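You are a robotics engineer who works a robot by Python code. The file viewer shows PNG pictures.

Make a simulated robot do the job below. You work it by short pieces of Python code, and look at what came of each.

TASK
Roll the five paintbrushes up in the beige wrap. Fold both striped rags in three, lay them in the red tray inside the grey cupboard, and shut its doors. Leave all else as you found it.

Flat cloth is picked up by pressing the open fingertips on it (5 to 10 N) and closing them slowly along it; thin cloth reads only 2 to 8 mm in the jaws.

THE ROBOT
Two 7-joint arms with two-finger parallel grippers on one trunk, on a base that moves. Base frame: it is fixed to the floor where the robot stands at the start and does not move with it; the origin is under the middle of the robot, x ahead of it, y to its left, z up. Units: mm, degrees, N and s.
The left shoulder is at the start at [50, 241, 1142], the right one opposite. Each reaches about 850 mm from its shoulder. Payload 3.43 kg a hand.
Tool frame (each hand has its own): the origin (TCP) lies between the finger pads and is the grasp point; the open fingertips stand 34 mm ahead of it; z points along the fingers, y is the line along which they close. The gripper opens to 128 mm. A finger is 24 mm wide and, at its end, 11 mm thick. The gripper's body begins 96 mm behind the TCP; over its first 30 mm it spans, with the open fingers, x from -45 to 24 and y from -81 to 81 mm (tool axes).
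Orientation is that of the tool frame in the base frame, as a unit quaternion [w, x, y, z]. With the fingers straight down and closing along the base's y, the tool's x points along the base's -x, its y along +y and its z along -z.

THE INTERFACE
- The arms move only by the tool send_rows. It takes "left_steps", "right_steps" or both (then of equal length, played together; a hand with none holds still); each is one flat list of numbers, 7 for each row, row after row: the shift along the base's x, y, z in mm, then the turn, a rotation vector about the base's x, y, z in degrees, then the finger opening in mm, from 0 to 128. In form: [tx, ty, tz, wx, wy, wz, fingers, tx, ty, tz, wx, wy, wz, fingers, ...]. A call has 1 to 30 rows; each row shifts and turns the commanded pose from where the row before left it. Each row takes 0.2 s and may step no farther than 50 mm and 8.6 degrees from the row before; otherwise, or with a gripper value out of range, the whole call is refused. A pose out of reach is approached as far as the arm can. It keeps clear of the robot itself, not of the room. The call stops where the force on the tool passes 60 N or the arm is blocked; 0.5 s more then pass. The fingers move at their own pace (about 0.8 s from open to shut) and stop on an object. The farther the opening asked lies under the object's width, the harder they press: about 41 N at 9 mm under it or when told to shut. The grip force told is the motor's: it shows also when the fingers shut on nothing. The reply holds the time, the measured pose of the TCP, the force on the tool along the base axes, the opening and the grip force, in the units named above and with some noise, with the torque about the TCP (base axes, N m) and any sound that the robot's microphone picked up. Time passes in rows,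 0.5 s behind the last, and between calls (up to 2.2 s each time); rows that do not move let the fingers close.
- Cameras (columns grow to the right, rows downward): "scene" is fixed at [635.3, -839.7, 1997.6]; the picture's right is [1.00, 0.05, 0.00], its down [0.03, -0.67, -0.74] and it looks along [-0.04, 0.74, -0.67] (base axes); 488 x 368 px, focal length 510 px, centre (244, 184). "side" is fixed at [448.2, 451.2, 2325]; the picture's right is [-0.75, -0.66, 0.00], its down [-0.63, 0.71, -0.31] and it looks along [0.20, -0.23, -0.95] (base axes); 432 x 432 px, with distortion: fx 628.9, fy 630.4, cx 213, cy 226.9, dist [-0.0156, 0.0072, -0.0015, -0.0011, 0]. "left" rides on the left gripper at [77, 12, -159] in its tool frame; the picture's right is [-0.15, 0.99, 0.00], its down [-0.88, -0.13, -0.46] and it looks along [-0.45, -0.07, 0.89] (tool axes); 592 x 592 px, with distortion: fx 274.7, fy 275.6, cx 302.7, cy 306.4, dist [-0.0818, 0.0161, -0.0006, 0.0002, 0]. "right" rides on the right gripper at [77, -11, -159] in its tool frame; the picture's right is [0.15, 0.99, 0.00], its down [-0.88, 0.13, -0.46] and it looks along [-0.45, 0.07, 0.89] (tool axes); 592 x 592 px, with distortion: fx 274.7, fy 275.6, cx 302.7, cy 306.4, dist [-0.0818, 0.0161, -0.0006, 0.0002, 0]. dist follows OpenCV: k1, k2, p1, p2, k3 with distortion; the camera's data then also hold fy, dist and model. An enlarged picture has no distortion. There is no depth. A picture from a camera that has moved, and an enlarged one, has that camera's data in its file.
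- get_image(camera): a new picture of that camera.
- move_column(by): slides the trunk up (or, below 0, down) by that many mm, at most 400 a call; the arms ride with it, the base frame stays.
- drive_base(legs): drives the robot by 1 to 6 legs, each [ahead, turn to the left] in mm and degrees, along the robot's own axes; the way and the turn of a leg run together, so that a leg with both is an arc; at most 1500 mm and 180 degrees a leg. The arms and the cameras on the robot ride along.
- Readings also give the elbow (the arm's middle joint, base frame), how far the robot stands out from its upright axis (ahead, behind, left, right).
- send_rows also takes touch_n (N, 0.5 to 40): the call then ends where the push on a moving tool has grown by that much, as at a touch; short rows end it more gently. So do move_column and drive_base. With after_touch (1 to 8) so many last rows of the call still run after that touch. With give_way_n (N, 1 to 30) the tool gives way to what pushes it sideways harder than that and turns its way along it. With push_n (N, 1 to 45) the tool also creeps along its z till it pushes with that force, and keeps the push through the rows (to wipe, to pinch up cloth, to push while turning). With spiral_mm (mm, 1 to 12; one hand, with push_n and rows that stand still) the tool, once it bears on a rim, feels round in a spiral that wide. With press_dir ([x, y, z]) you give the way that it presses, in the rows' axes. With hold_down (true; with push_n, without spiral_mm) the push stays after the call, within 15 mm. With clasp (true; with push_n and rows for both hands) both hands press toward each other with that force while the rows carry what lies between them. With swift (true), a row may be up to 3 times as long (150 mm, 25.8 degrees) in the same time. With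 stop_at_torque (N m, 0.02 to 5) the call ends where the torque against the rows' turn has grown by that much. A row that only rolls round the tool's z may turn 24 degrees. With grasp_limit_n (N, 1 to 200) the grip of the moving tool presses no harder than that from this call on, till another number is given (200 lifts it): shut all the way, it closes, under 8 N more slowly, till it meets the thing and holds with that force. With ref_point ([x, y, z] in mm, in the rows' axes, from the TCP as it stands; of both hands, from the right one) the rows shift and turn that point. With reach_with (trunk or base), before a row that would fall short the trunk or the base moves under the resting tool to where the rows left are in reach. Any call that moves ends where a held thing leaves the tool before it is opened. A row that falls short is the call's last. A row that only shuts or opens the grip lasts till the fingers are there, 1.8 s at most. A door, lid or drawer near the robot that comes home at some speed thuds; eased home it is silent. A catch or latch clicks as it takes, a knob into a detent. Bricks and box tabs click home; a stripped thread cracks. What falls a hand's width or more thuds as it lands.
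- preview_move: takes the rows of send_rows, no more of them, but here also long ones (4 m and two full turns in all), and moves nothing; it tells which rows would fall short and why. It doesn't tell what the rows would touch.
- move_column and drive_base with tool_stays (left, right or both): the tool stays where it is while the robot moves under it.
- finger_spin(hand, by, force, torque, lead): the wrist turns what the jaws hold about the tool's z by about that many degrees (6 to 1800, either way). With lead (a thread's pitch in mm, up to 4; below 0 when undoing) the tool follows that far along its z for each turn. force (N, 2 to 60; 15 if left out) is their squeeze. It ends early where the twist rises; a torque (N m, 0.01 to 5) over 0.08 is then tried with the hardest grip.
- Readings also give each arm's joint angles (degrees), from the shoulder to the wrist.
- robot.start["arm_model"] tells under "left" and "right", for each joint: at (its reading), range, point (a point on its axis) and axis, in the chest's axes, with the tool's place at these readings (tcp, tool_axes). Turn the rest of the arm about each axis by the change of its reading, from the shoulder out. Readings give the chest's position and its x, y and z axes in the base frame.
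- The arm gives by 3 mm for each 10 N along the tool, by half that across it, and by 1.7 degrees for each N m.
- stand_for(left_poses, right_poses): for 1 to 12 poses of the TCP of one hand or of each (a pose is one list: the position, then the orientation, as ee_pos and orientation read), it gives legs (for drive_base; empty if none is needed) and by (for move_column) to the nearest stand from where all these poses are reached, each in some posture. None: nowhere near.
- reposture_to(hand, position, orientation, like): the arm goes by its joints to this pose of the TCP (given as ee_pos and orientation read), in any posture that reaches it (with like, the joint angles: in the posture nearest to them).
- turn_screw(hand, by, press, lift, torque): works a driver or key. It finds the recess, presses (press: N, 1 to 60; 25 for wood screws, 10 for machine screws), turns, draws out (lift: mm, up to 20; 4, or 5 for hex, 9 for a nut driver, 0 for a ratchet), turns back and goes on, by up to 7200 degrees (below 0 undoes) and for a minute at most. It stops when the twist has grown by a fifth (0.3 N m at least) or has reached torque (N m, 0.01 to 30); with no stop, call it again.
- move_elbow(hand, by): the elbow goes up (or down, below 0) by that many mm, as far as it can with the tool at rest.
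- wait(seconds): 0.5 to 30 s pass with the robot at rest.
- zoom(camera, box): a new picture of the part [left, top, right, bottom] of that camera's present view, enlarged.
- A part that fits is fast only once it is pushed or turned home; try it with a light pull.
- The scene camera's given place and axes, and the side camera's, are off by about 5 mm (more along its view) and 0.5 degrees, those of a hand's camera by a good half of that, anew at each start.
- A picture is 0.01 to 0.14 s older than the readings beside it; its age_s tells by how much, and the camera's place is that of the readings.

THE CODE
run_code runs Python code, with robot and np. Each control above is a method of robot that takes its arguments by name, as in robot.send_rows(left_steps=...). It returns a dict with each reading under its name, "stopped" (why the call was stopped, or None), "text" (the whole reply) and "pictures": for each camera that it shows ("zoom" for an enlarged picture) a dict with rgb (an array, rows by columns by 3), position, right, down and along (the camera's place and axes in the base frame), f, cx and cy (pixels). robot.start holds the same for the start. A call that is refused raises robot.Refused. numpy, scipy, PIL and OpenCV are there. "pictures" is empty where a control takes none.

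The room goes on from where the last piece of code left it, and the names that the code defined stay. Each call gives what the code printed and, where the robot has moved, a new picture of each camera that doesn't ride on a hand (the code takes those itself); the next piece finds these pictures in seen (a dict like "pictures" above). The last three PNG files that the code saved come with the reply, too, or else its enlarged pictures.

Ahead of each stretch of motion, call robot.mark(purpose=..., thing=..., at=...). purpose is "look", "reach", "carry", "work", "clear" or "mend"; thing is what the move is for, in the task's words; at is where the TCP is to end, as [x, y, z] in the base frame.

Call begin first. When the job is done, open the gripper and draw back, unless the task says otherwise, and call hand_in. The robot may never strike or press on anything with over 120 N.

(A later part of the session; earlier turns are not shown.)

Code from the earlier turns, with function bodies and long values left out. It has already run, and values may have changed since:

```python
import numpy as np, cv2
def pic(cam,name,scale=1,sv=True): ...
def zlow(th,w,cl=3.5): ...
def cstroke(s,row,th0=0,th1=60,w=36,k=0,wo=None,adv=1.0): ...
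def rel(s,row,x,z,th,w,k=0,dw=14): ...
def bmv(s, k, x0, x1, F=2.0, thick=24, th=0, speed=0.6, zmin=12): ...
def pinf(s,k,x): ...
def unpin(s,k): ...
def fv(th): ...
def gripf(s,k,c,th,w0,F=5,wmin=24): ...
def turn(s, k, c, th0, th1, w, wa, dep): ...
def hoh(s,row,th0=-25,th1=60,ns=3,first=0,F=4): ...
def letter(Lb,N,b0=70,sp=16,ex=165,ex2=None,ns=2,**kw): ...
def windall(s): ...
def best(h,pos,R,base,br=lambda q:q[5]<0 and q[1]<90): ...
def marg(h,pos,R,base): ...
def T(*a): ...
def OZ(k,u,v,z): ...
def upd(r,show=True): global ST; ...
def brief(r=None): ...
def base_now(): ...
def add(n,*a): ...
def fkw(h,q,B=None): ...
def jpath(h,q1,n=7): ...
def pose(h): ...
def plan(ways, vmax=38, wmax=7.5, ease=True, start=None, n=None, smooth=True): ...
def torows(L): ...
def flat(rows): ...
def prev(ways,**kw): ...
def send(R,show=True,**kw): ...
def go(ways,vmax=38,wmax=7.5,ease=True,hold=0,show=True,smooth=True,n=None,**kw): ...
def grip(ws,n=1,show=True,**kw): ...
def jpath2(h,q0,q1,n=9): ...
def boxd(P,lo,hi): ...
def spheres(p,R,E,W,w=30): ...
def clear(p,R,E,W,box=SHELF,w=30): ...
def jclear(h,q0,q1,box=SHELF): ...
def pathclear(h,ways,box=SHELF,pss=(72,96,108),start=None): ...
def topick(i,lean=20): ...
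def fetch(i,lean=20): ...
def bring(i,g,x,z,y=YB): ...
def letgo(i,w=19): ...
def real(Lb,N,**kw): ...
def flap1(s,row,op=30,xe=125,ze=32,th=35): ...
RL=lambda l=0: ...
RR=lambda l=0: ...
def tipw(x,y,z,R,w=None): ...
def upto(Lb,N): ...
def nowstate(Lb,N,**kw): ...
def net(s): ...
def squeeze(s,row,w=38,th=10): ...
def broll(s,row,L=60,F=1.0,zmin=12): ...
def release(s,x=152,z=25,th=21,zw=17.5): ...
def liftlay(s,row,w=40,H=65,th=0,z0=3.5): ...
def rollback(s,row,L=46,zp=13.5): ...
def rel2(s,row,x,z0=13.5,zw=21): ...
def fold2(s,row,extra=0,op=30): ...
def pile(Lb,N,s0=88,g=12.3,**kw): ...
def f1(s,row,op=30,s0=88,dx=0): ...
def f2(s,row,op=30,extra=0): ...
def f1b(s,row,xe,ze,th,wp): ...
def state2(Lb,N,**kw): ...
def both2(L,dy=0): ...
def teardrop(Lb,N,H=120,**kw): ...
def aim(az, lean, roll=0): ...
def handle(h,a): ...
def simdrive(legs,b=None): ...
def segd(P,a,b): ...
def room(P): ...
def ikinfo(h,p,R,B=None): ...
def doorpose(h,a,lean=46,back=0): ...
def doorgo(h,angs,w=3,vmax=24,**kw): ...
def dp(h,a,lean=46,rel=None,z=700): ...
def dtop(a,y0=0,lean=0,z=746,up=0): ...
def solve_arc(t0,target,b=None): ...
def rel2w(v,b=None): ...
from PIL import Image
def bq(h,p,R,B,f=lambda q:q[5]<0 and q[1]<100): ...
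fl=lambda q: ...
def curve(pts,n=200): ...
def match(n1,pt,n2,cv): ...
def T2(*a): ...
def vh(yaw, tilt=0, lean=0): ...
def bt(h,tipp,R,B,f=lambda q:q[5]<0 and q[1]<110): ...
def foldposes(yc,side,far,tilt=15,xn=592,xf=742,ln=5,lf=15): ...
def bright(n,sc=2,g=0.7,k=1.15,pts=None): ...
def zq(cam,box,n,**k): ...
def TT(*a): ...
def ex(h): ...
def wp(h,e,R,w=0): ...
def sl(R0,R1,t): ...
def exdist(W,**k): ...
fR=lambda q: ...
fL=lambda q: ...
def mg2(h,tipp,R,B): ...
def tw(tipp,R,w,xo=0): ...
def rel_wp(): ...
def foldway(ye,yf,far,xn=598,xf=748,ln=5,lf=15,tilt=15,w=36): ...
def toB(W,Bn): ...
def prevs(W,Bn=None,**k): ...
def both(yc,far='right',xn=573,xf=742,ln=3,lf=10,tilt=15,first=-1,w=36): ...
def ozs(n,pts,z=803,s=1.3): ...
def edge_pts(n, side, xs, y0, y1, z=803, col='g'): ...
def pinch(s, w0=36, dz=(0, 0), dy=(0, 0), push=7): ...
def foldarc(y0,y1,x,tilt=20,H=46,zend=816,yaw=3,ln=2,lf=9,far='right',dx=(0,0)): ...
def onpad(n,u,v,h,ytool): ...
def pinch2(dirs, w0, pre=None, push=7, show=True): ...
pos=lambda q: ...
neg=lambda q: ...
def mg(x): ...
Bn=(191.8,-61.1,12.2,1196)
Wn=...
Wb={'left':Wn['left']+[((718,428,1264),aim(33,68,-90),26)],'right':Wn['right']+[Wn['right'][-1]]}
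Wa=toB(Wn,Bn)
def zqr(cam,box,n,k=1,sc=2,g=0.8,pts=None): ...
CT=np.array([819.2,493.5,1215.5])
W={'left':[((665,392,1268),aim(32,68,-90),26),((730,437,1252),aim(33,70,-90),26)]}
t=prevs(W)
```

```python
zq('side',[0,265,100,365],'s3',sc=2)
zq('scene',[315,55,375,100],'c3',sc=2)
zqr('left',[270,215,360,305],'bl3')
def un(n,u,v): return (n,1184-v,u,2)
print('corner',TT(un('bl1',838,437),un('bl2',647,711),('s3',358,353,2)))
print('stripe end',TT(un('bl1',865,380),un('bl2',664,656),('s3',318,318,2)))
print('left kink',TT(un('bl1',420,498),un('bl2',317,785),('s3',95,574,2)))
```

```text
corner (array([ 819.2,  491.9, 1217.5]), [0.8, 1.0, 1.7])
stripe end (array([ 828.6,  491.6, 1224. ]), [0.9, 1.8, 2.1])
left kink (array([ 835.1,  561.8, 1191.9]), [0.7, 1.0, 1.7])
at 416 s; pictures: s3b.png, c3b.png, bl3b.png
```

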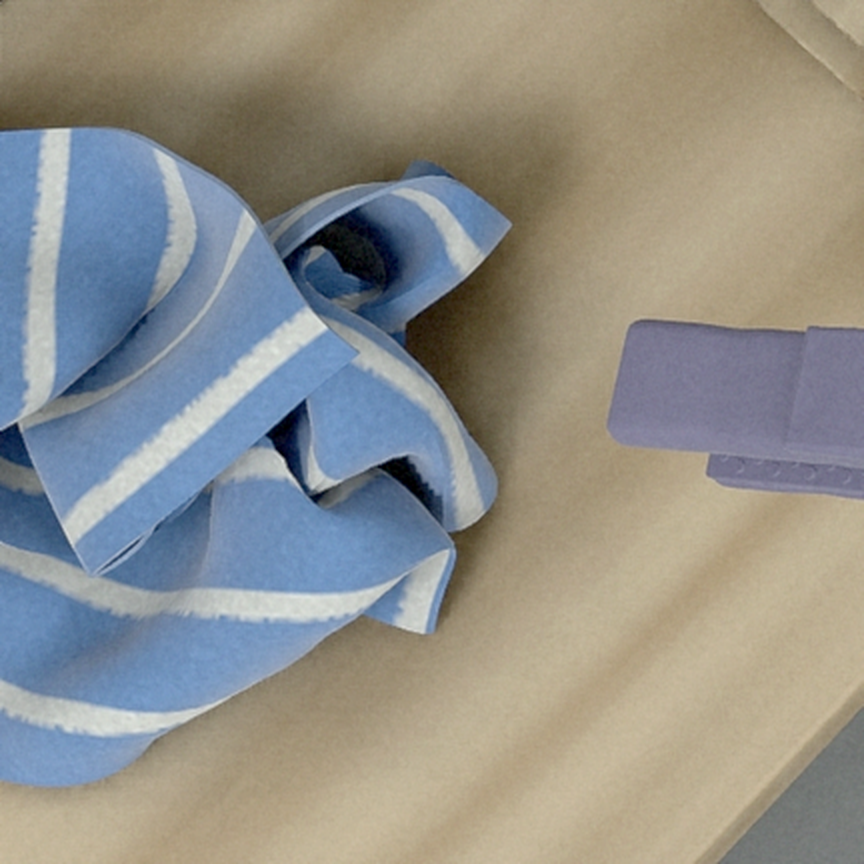

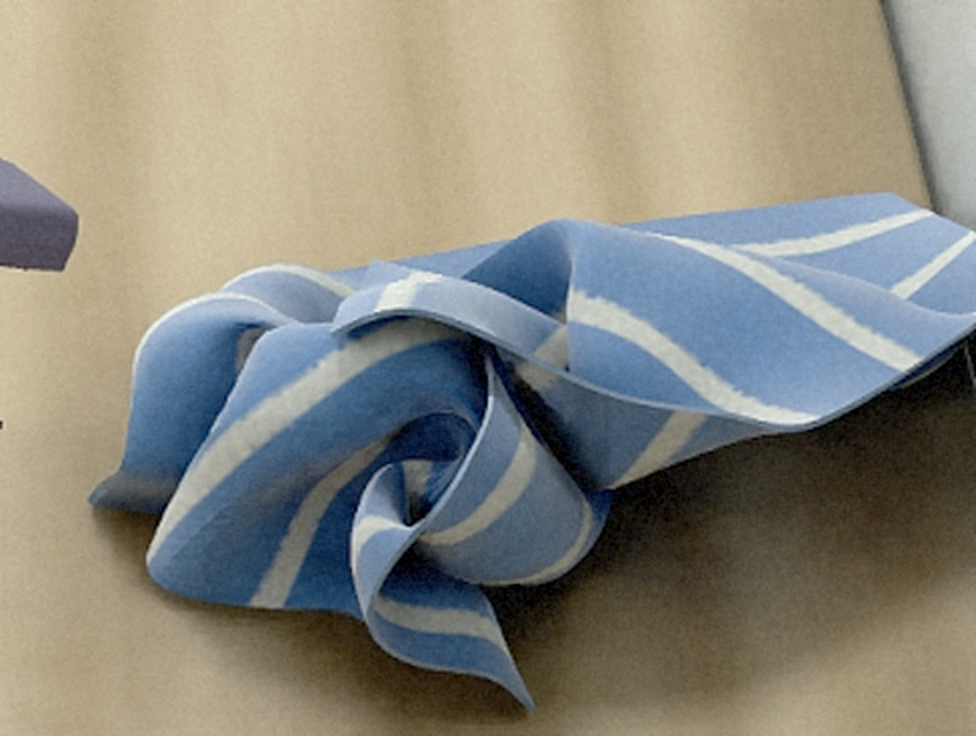

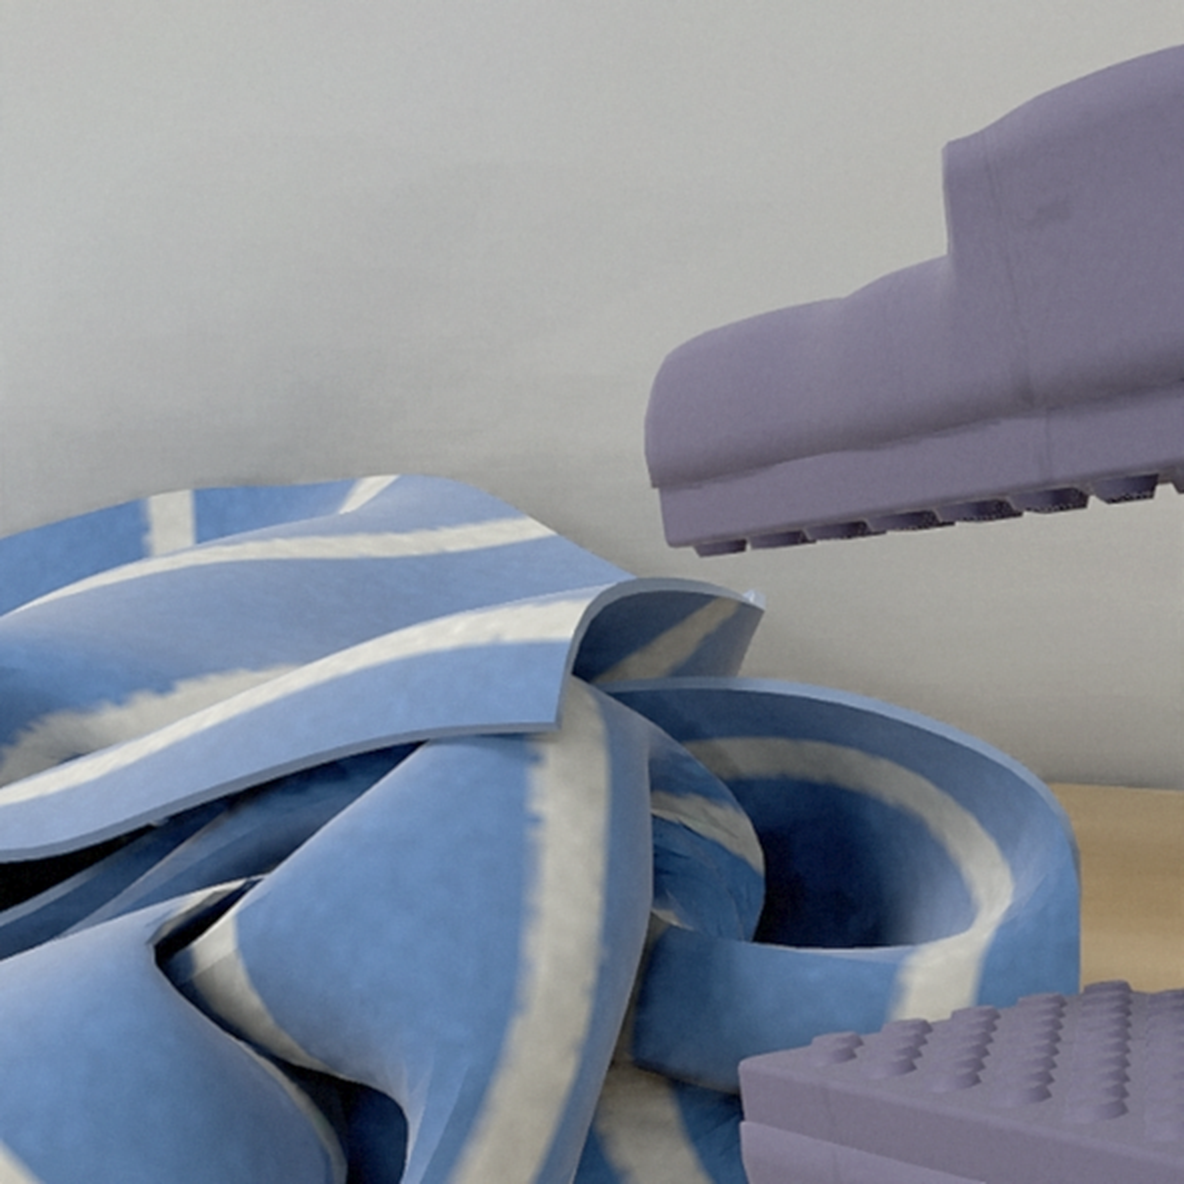

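```python
cv=[((1184-v)/2,u/2) for u,v in [(500,1170),(540,1020),(568,880),(572,780),(570,700)]]
for p_ in [(200,470),(260,415),(320,378),(380,345),(420,331)]:
    print(p_,match('c3',(p_[0]/2,p_[1]/2),'bl3',cv))
print('left edge');cv=[((1184-v)/2,u/2) for u,v in [(557,722),(440,728),(300,765),(150,815),(0,855)]]
for p_ in [(330,378),(300,402),(250,445)]:
    print(p_,match('s3',(p_[0]/2,p_[1]/2),'bl3',cv))
print('right edge');cv=[((1184-v)/2,u/2) for u,v in [(557,722),(570,645),(600,592),(660,578),(760,600)]]
for p_ in [(310,305),(285,268),(262,222)]:
    print(p_,match('s3',(p_[0]/2,p_[1]/2),'bl3',cv))
RG=aim(36,78,-90);print(np.round(RG,2))
def lowpad(P,R,w):
    s=-np.sign(R[2,1]); return (np.array(P,float)-34*R[:,2]-s*w/2*R[:,1],R,w)
W={'left':[lowpad((795,474.5,1213),RG,24),lowpad((812,487,1211.5),RG,24)]}
print(W['left'][-1][0],prevs(W))
```

```text
(200, 470) (array([ 798.3,  490.7, 1189. ]), 1.0, array([  7., 250.]))
(260, 415) (array([ 807.6,  489.7, 1200.2]), 0.1, array([ 95., 273.]))
(320, 378) (array([ 817.6,  490.1, 1208. ]), 0.1, array([168., 285.]))
(380, 345) (array([ 827.9,  492.3, 1213.8]), 0.0, array([228., 285.]))
(420, 331) (array([ 834.9,  494.6, 1214.4]), 1.0, array([242., 285.]))
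left edge
(330, 378) (array([ 819.5,  501. , 1216.3]), 0.0, array([227., 216.]))
(300, 402) (array([ 821.6,  508.6, 1213.1]), 0.1, array([216., 174.]))
(250, 445) (array([ 824.8,  522.2, 1206.9]), 0.0, array([192.,  98.]))
right edge
(310, 305) (array([ 832.6,  493. , 1219.7]), 0.0, array([273., 287.]))
(285, 268) (array([ 841.7,  491.1, 1221.1]), 0.0, array([299., 312.]))
(262, 222) (array([ 853.8,  487.6, 1217.2]), 0.0, array([299., 349.]))
[[-0.6  0.2  0.8]
 [ 0.8  0.1  0.6]
 [-0.   1.  -0.2]]
[ 787.1  468.9 1230.3] preview 3 rows: every row is in reach
at 416 s; pictures: scene, side
```

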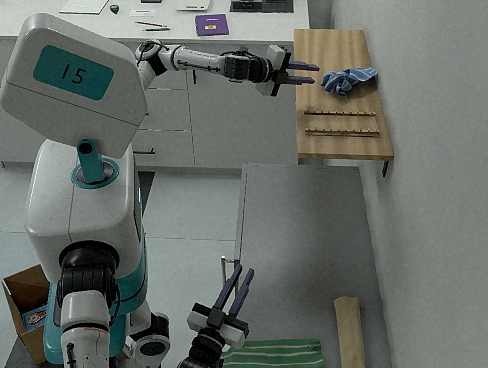

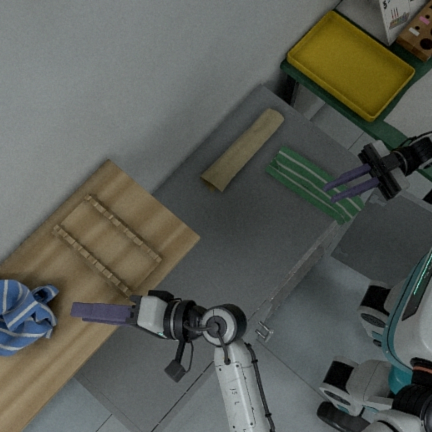

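```python
robot.mark(purpose='reach',thing='blue striped rag',at=[809,485,1241])
W={'left':[lowpad((792,472.5,1216),RG,24),lowpad((812.5,487.3,1212),RG,24)]}
r=go(W,vmax=[25,12])
zqr('left',[250,245,350,345],'bl4',sc=1.5)
zq('scene',[300,50,360,95],'c3',sc=2)
zq('side',[0,265,100,365],'s3',sc=2)
```

```text
left [787.8, 469.5, 1230.8] F [-2.4, 0.0, 0.0] w 24.1 g 0.1 q [109, 53, -101, 94, 26, -66, -9] E [328.0, 456.0, 1258.0]
right [575.8, -123.7, 1030.5] F [2.8, -2.0, -2.5] w 19.4 g 0.1 q [-2, 80, -44, 131, 46, 35, 3] E [373.0, -580.0, 1128.0]
base [191.5, -62.1, 12.5] chest [194.7, -62.1, 1196.3] t 417.5
at 418 s; pictures: scene, side, bl4b.png, c3b.png, s3b.png
```

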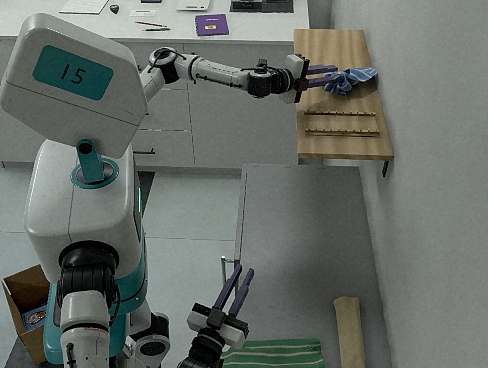

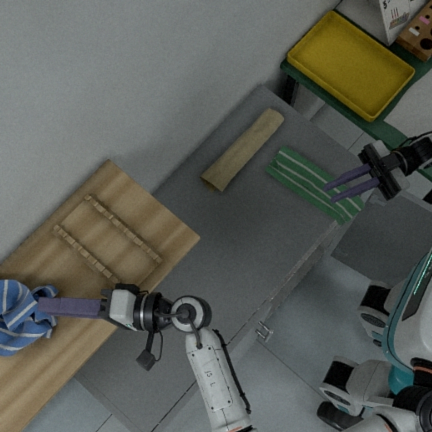

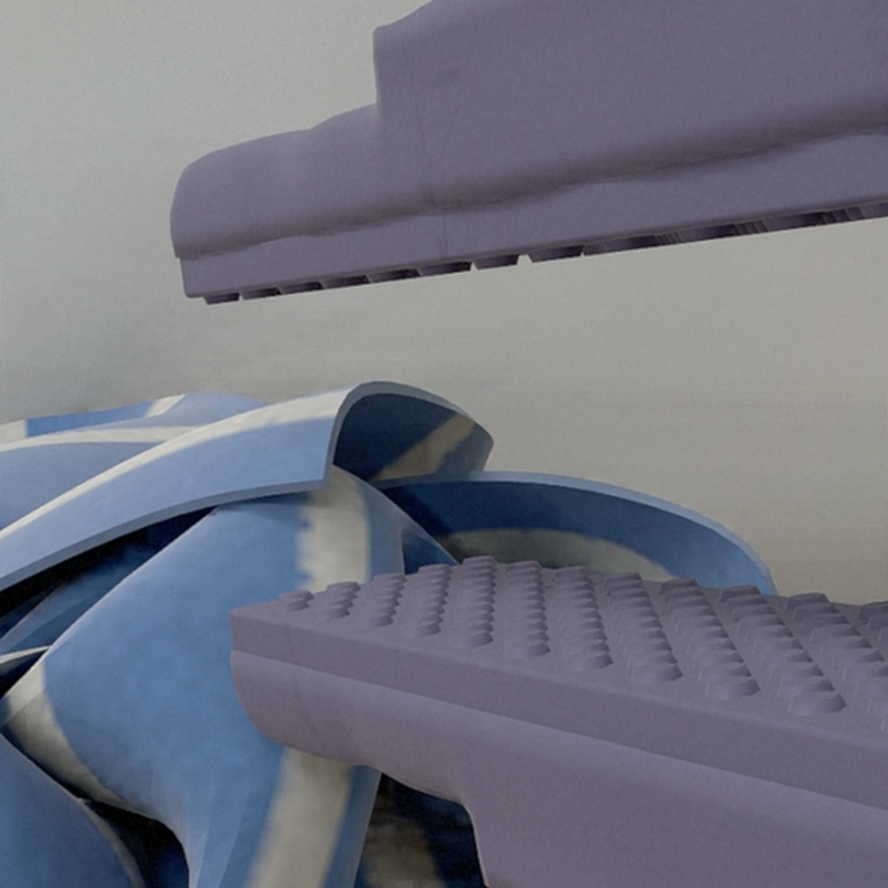

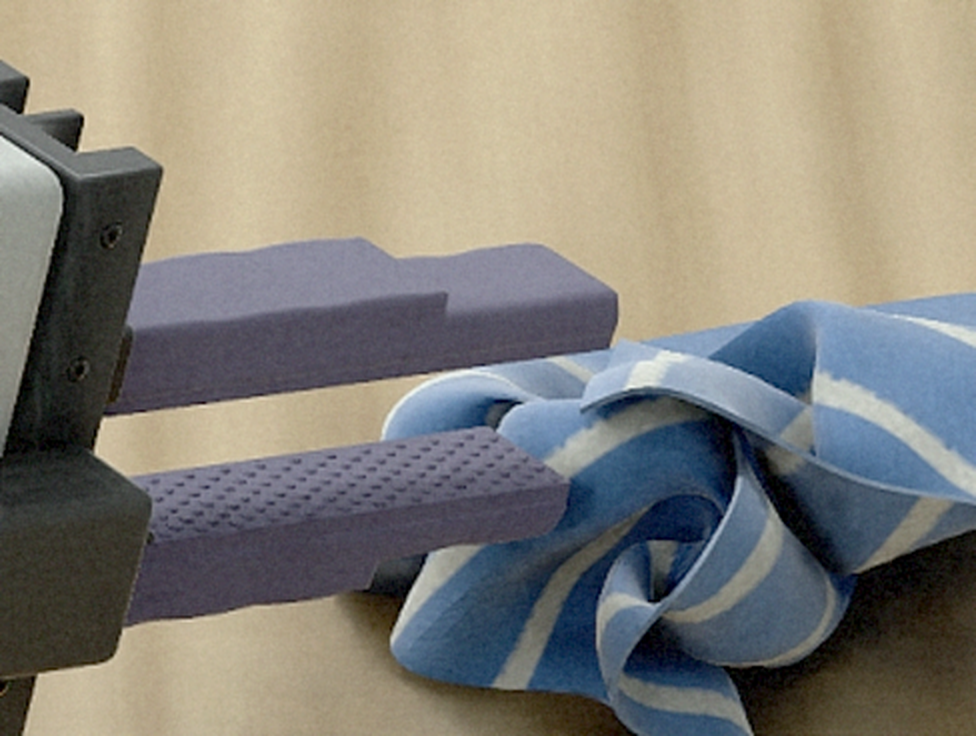

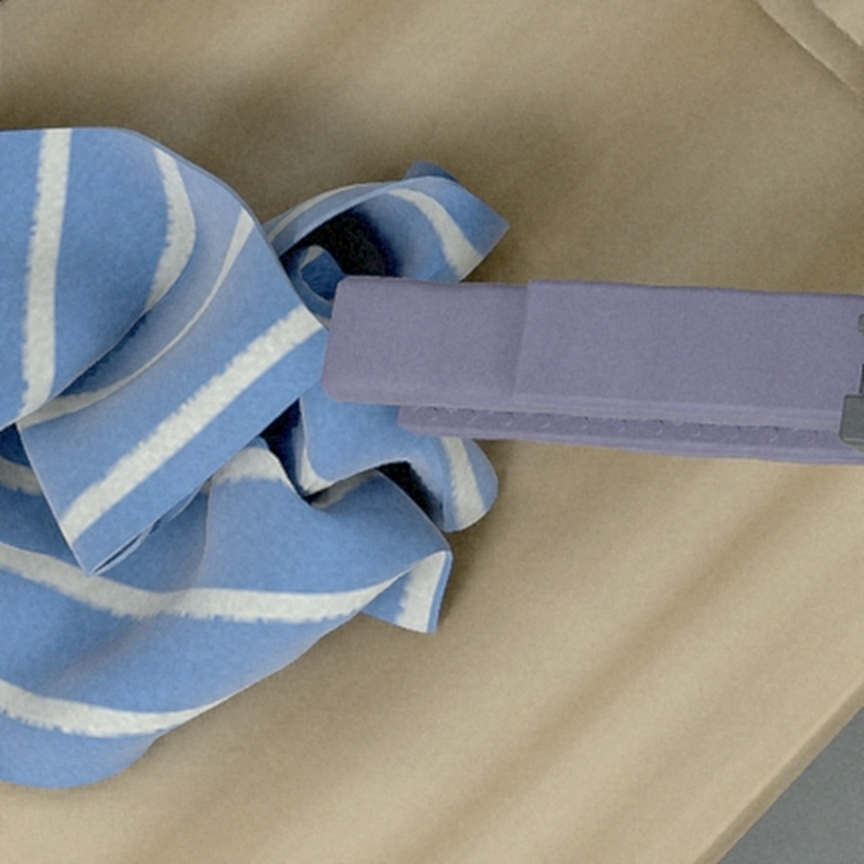

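```python
W={'left':[lowpad((821,493.5,1214.5),RG,24),lowpad((828,498.5,1220),RG,24),lowpad((835,503.5,1224),RG,22)]}
r=go(W,vmax=7)
zqr('left',[250,245,350,345],'bl4',sc=1.5)
zq('scene',[305,50,365,95],'c3',sc=2)
zq('side',[0,265,100,365],'s3',sc=2)
```

```text
left [810.0, 484.6, 1241.3] F [-2.2, -0.6, 0.1] w 21.1 g 0.0 q [110, 50, -102, 86, 29, -60, -12] E [340.0, 448.0, 1265.0]
right [575.8, -123.8, 1030.5] F [2.8, -1.9, -2.4] w 19.4 g 0.1 q [-2, 80, -44, 131, 46, 35, 3] E [373.0, -580.0, 1128.0]
base [191.5, -62.1, 12.5] chest [194.7, -62.1, 1196.2] t 419.3
at 419 s; pictures: scene, side, bl4b.png, c3b.png, s3b.png
```

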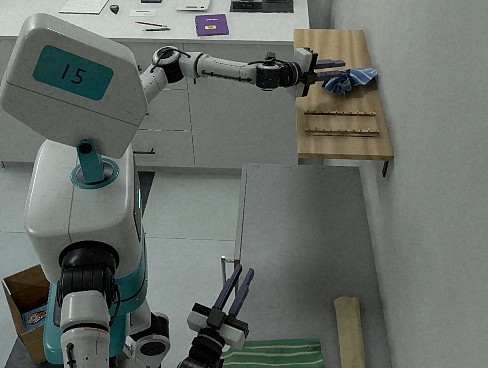

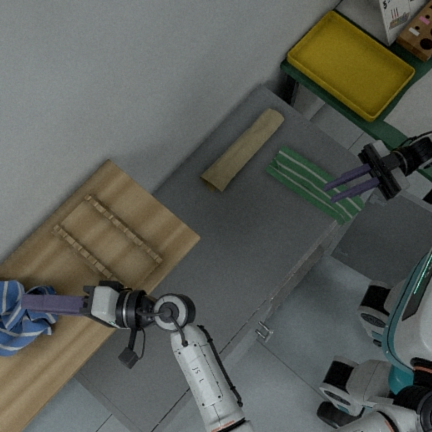

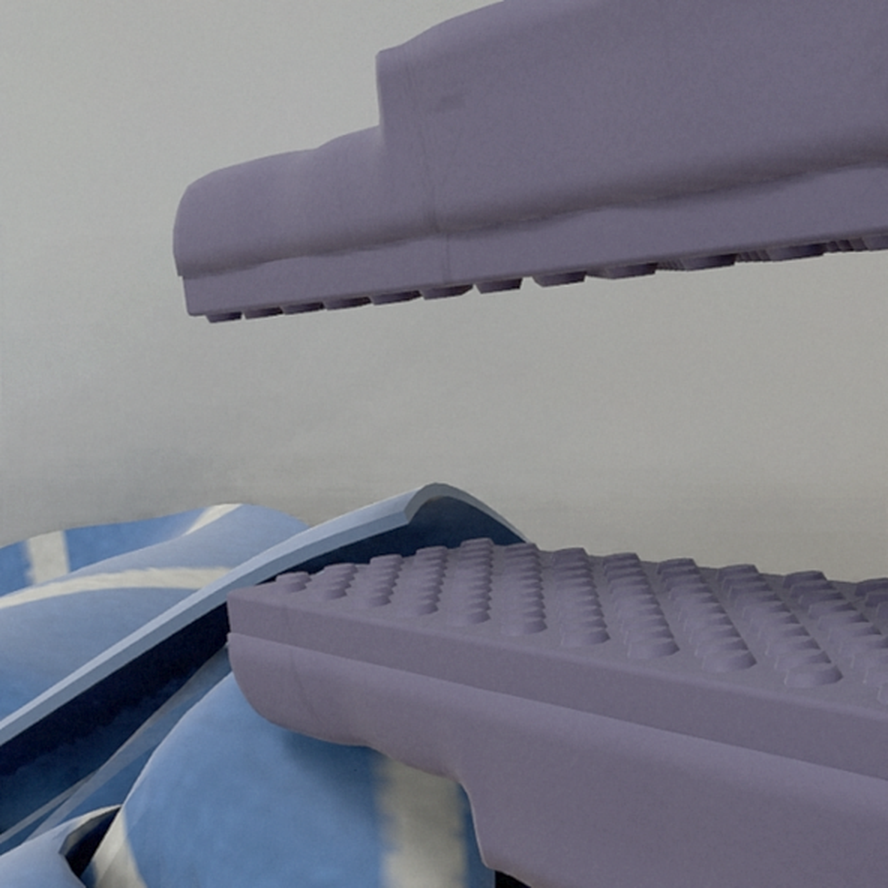

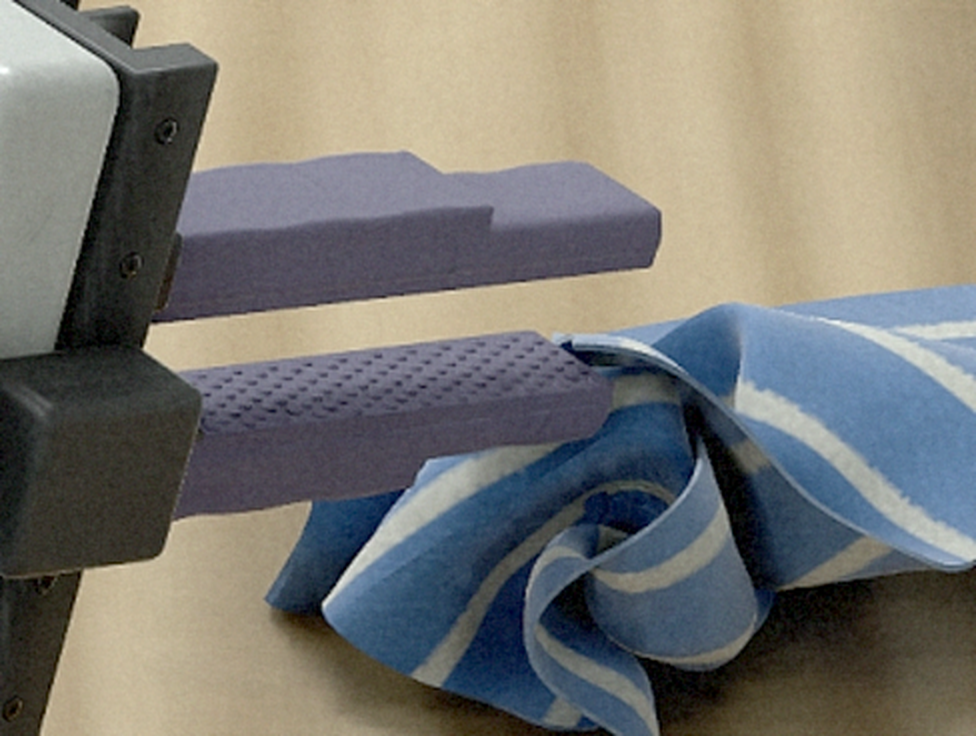

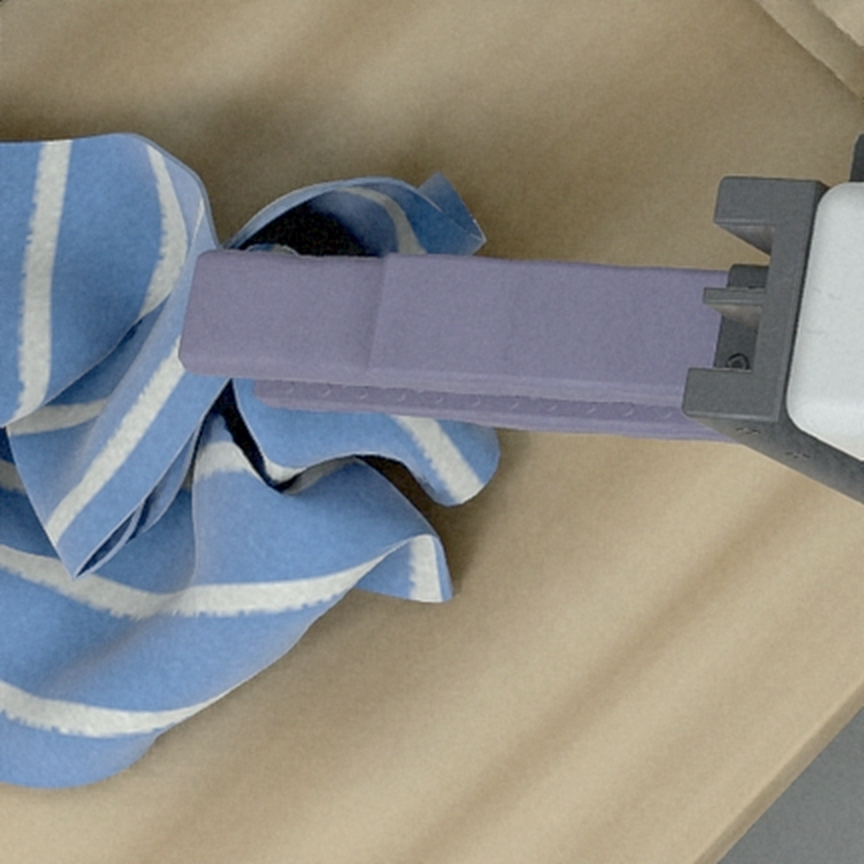

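```python
robot.mark(purpose='reach',thing='blue striped rag',at=[810,485,1228])
W={'left':[lowpad((835,503.5,1209),RG,26)]}
r=go(W,vmax=6)
zqr('left',[250,245,350,345],'bl4',sc=1.5)
zq('scene',[305,50,365,95],'c3',sc=2)
zq('side',[0,265,100,365],'s3',sc=2)
```

```text
left [809.9, 485.7, 1229.0] F [-2.7, 0.8, 0.1] w 25.2 g 0.0 q [108, 50, -102, 87, 27, -60, -10] E [340.0, 450.0, 1259.0]
right [575.9, -123.8, 1030.5] F [2.6, -2.0, -2.5] w 19.4 g 0.1 q [-2, 80, -44, 131, 46, 35, 3] E [373.0, -580.0, 1128.0]
base [191.5, -62.1, 12.5] chest [194.8, -62.1, 1196.2] t 420.5
at 421 s; pictures: scene, side, bl4b.png, c3b.png, s3b.png
```

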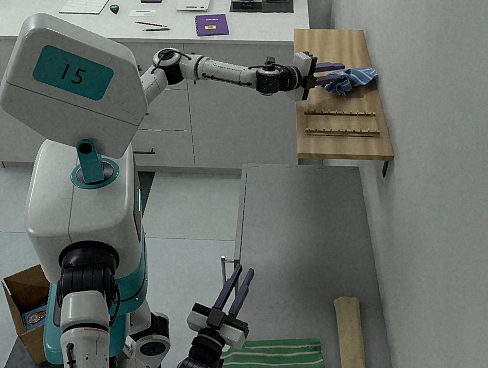

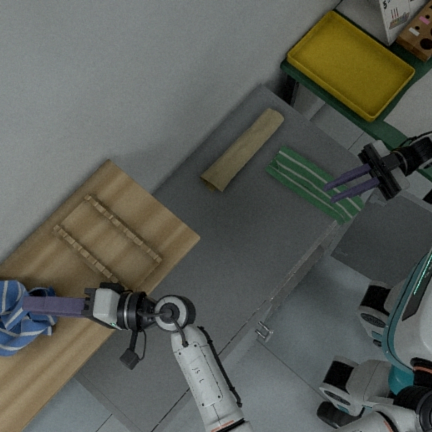

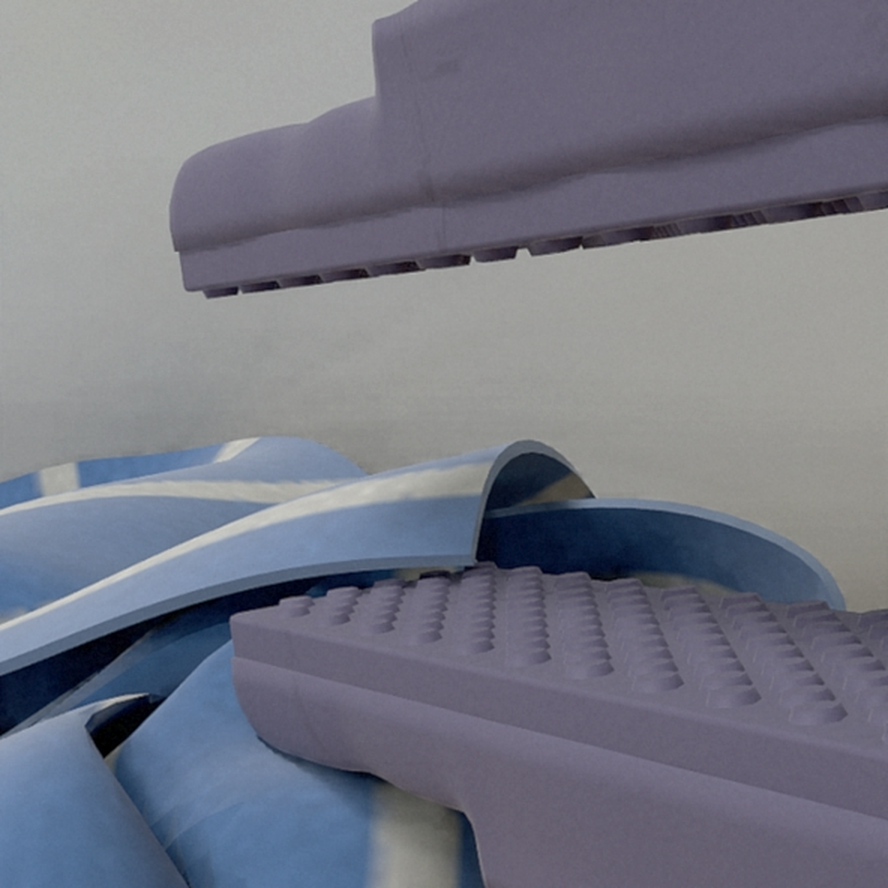

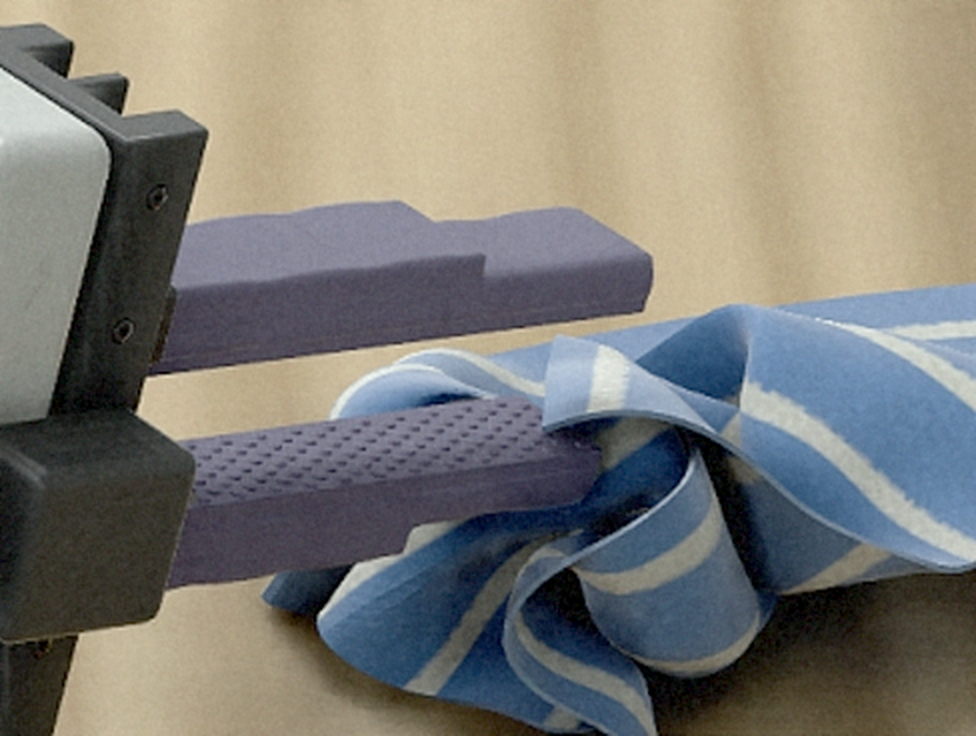

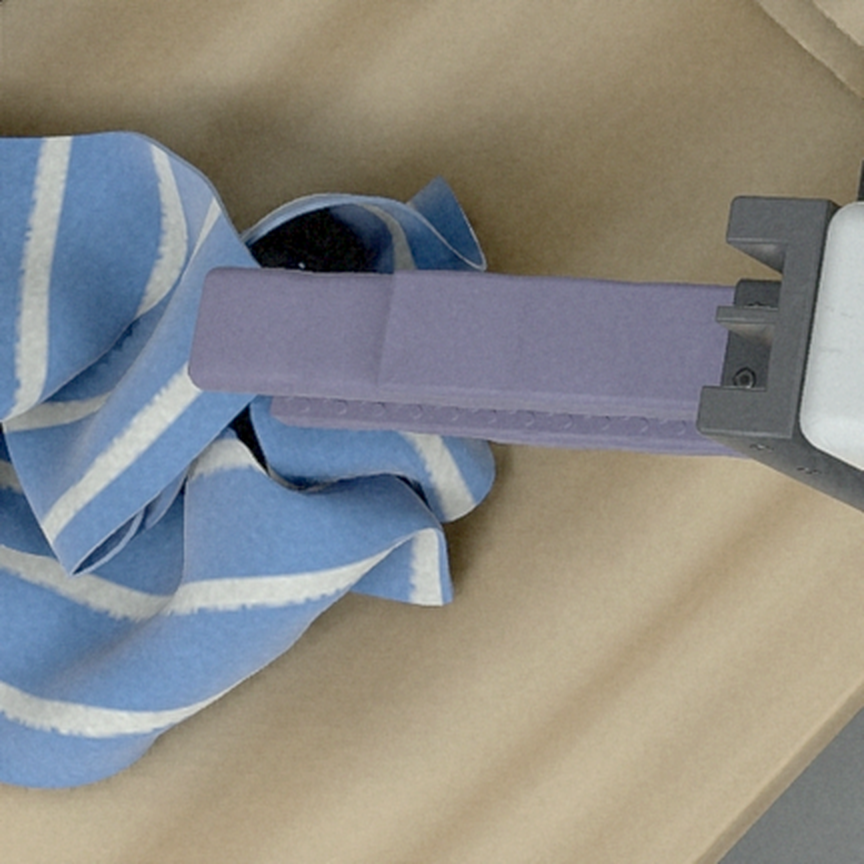

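```python
def intool(h,X):
    p,R=pose(h); return np.round(R.T@(np.array(X)-p),1)
def un(n,u,v,s=2): return (n,592*s-v,u,s)
X,e=TT(un('bl4',472,560,1.5),('c3',546,430,2));print(X,e,intool('left',X))
X,e=TT(un('bl4',497,470,1.5),('c3',605,412,2));print(X,e,intool('left',X))
X,e=TT(un('bl4',232,615,1.5),('c3',523,397,2));print('pad left end',X,e,intool('left',X))
```

```text
[ 828.7  492.7 1213.3] [0.4, 0.4] [ -5.4 -11.4  22.1]
[ 838.7  491.9 1218. ] [0.6, 0.6] [-11.9  -5.3  28.6]
pad left end [ 826.6  512.5 1208.8] [0.7, 0.7] [ 11.9 -13.8  32.8]
at 421 s; pictures: none, as the robot has not moved
```

```python
W={'left':[lowpad((836,503,1202),RG,28),lowpad((842,504,1201),RG,28)]}
r=go(W,vmax=5)
zqr('left',[250,245,350,345],'bl4',sc=1.5)
zq('scene',[305,50,365,95],'c3',sc=2)
```

```text
left [817.5, 486.2, 1221.9] F [-2.6, -1.2, -0.5] w 28.2 g 0.0 q [107, 49, -102, 85, 26, -60, -9] E [346.0, 447.0, 1256.0]
right [575.8, -123.8, 1030.5] F [2.5, -1.8, -2.3] w 19.4 g 0.1 q [-2, 80, -44, 131, 46, 35, 3] E [373.0, -580.0, 1128.0]
base [191.5, -62.1, 12.5] chest [194.7, -62.1, 1196.2] t 421.8
at 422 s; pictures: scene, side, bl4b.png, c3b.png
```

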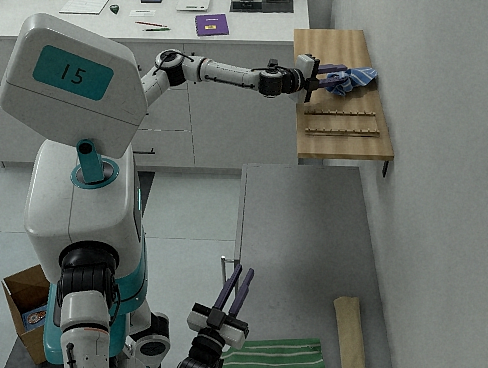

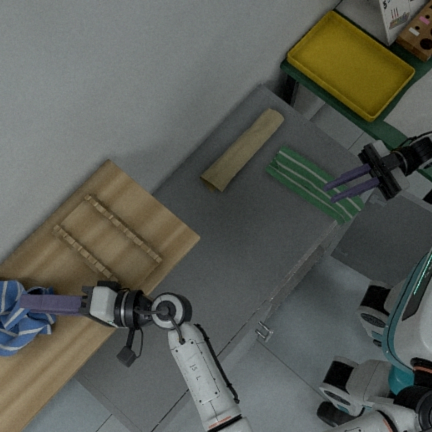

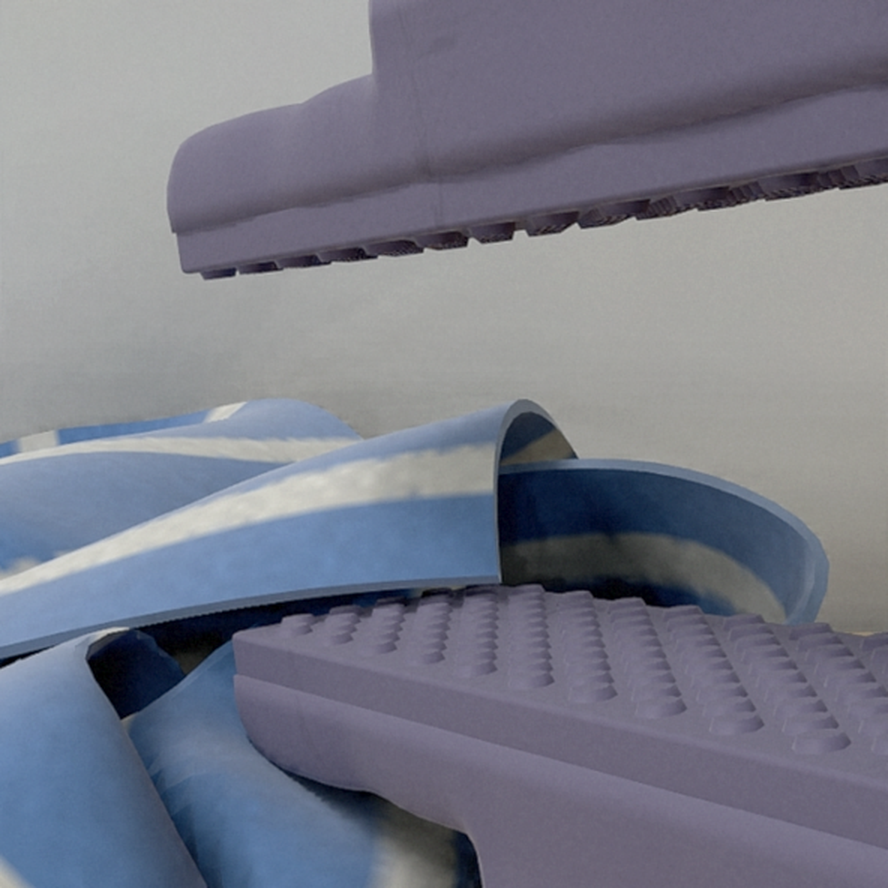

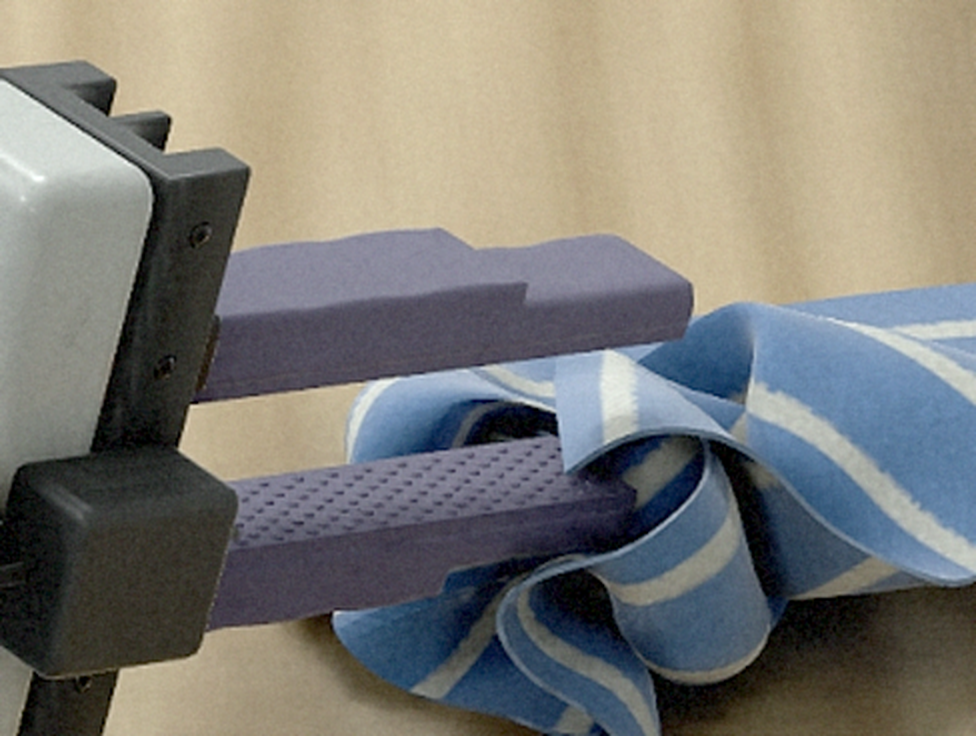

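```python
r=send({'left':[[0,0,1,0,0,0,18],[0,0,1,0,0,0,8],[0,0,0,0,0,0,0],[0,0,0,0,0,0,0]]})
zqr('left',[240,235,360,355],'bl4',sc=1.5)
zq('scene',[305,50,365,95],'c3',sc=2)
```

```text
left [817.5, 486.4, 1223.8] F [-2.6, -0.8, -0.2] w 2.0 g 21.3 q [108, 49, -102, 85, 27, -60, -10] E [347.0, 446.0, 1258.0]
right [575.9, -123.8, 1030.5] F [2.7, -1.8, -2.5] w 19.4 g 0.1 q [-2, 80, -44, 131, 46, 35, 3] E [373.0, -580.0, 1128.0]
base [191.5, -62.1, 12.5] chest [194.8, -62.1, 1196.2] t 427.7
at 428 s; pictures: scene, side, bl4b.png, c3b.png
```

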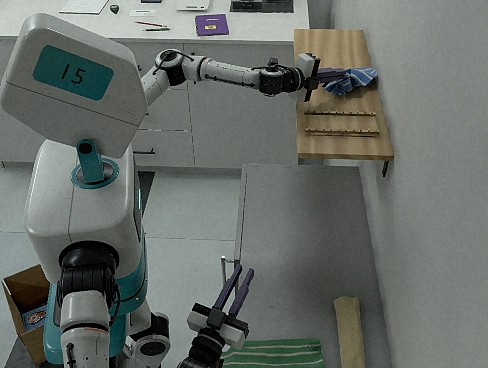

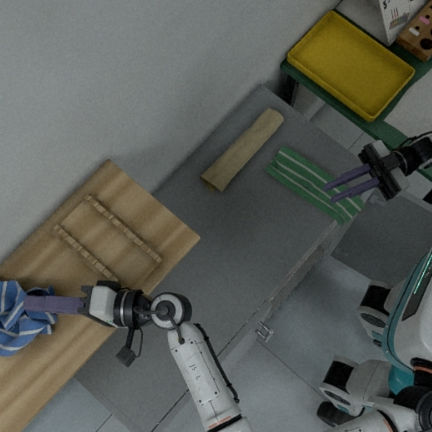

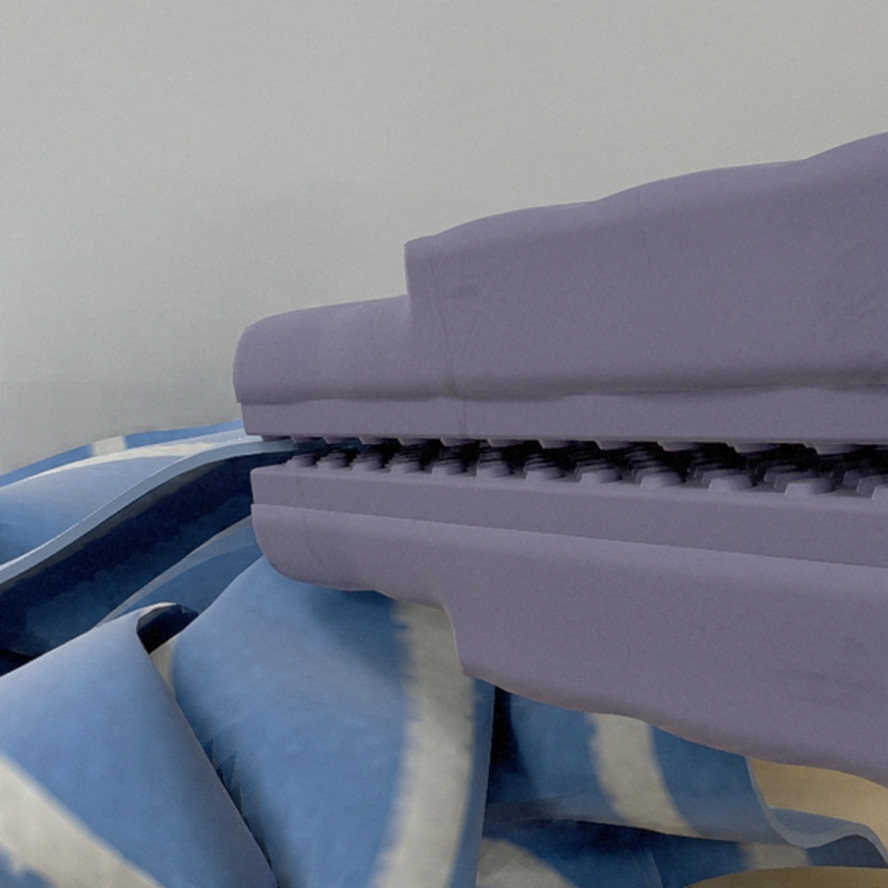

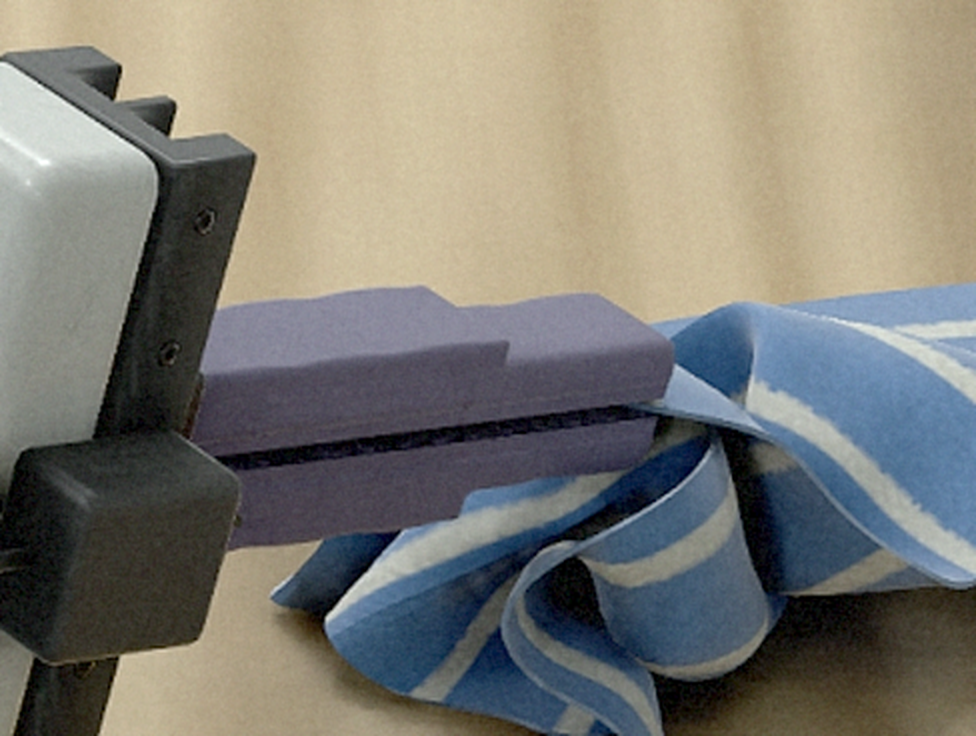

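```python
B=base_now()
for p_ in [(600,90,1290),(620,60,1290),(640,40,1300)]:
    print(p_,[ (az,ln,ro,mg(bq('left',p_,aim(az,ln,ro),B,neg))) for az,ln,ro in [(-45,72,-30),(-45,85,0),(-60,75,0),(-70,80,0),(-30,80,-45),(-60,62,0)]])
WL={'left':[((800,484,1300),aim(33,78,-90),0),((740,478,1420),aim(26,82,-90),0),((640,455,1490),aim(14,88,-85),0),((595,300,1430),aim(-15,85,-55),0),((605,160,1340),aim(-42,80,-20),0),((615,75,1295),aim(-58,76,0),0)]}
print(prevs(WL)); print(pathclear('left',WL['left']))
```

```text
(600, 90, 1290) [(-45, 72, -30, '17'), (-45, 85, 0, '11'), (-60, 75, 0, '26'), (-70, 80, 0, '33'), (-30, 80, -45, ' 4'), (-60, 62, 0, '33')]
(620, 60, 1290) [(-45, 72, -30, '20'), (-45, 85, 0, '13'), (-60, 75, 0, '28'), (-70, 80, 0, '35'), (-30, 80, -45, ' 8'), (-60, 62, 0, '35')]
(640, 40, 1300) [(-45, 72, -30, '24'), (-45, 85, 0, '17'), (-60, 75, 0, '33'), (-70, 80, 0, '39'), (-30, 80, -45, '13'), (-60, 62, 0, '40')]
preview 24 rows: every row is in reach
5.600360622864855
at 428 s; pictures: scene, side
```

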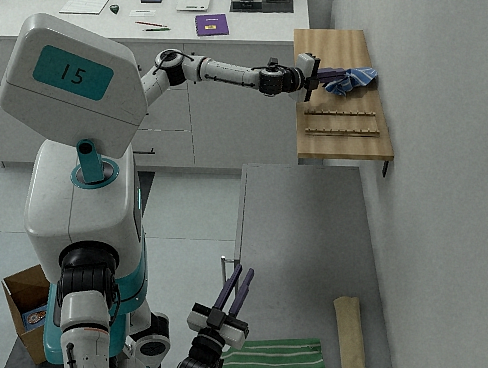

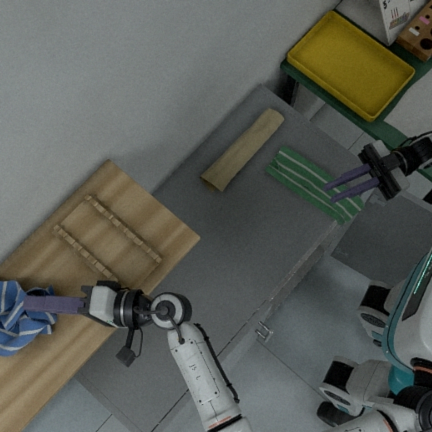

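```python
robot.mark(purpose='carry',thing='blue striped rag',at=[615,75,1295])
r=go({'left':WL['left'][:3]},vmax=[20,32,36])
pic('left','l0');zq('scene',[220,0,400,150],'c3',sc=2)
```

```text
left [640.3, 454.4, 1489.7] F [-2.8, 0.0, 0.5] w 2.0 g 21.7 q [137, 70, -87, 98, 67, -58, -49] E [212.0, 480.0, 1288.0]
right [576.0, -123.8, 1030.5] F [2.5, -2.3, -2.7] w 19.4 g 0.0 q [-2, 80, -44, 131, 46, 35, 3] E [373.0, -580.0, 1128.0]
base [191.5, -62.1, 12.5] chest [194.8, -62.2, 1196.3] t 430.9
at 431 s; pictures: scene, side, l0.png, c3b.png
```

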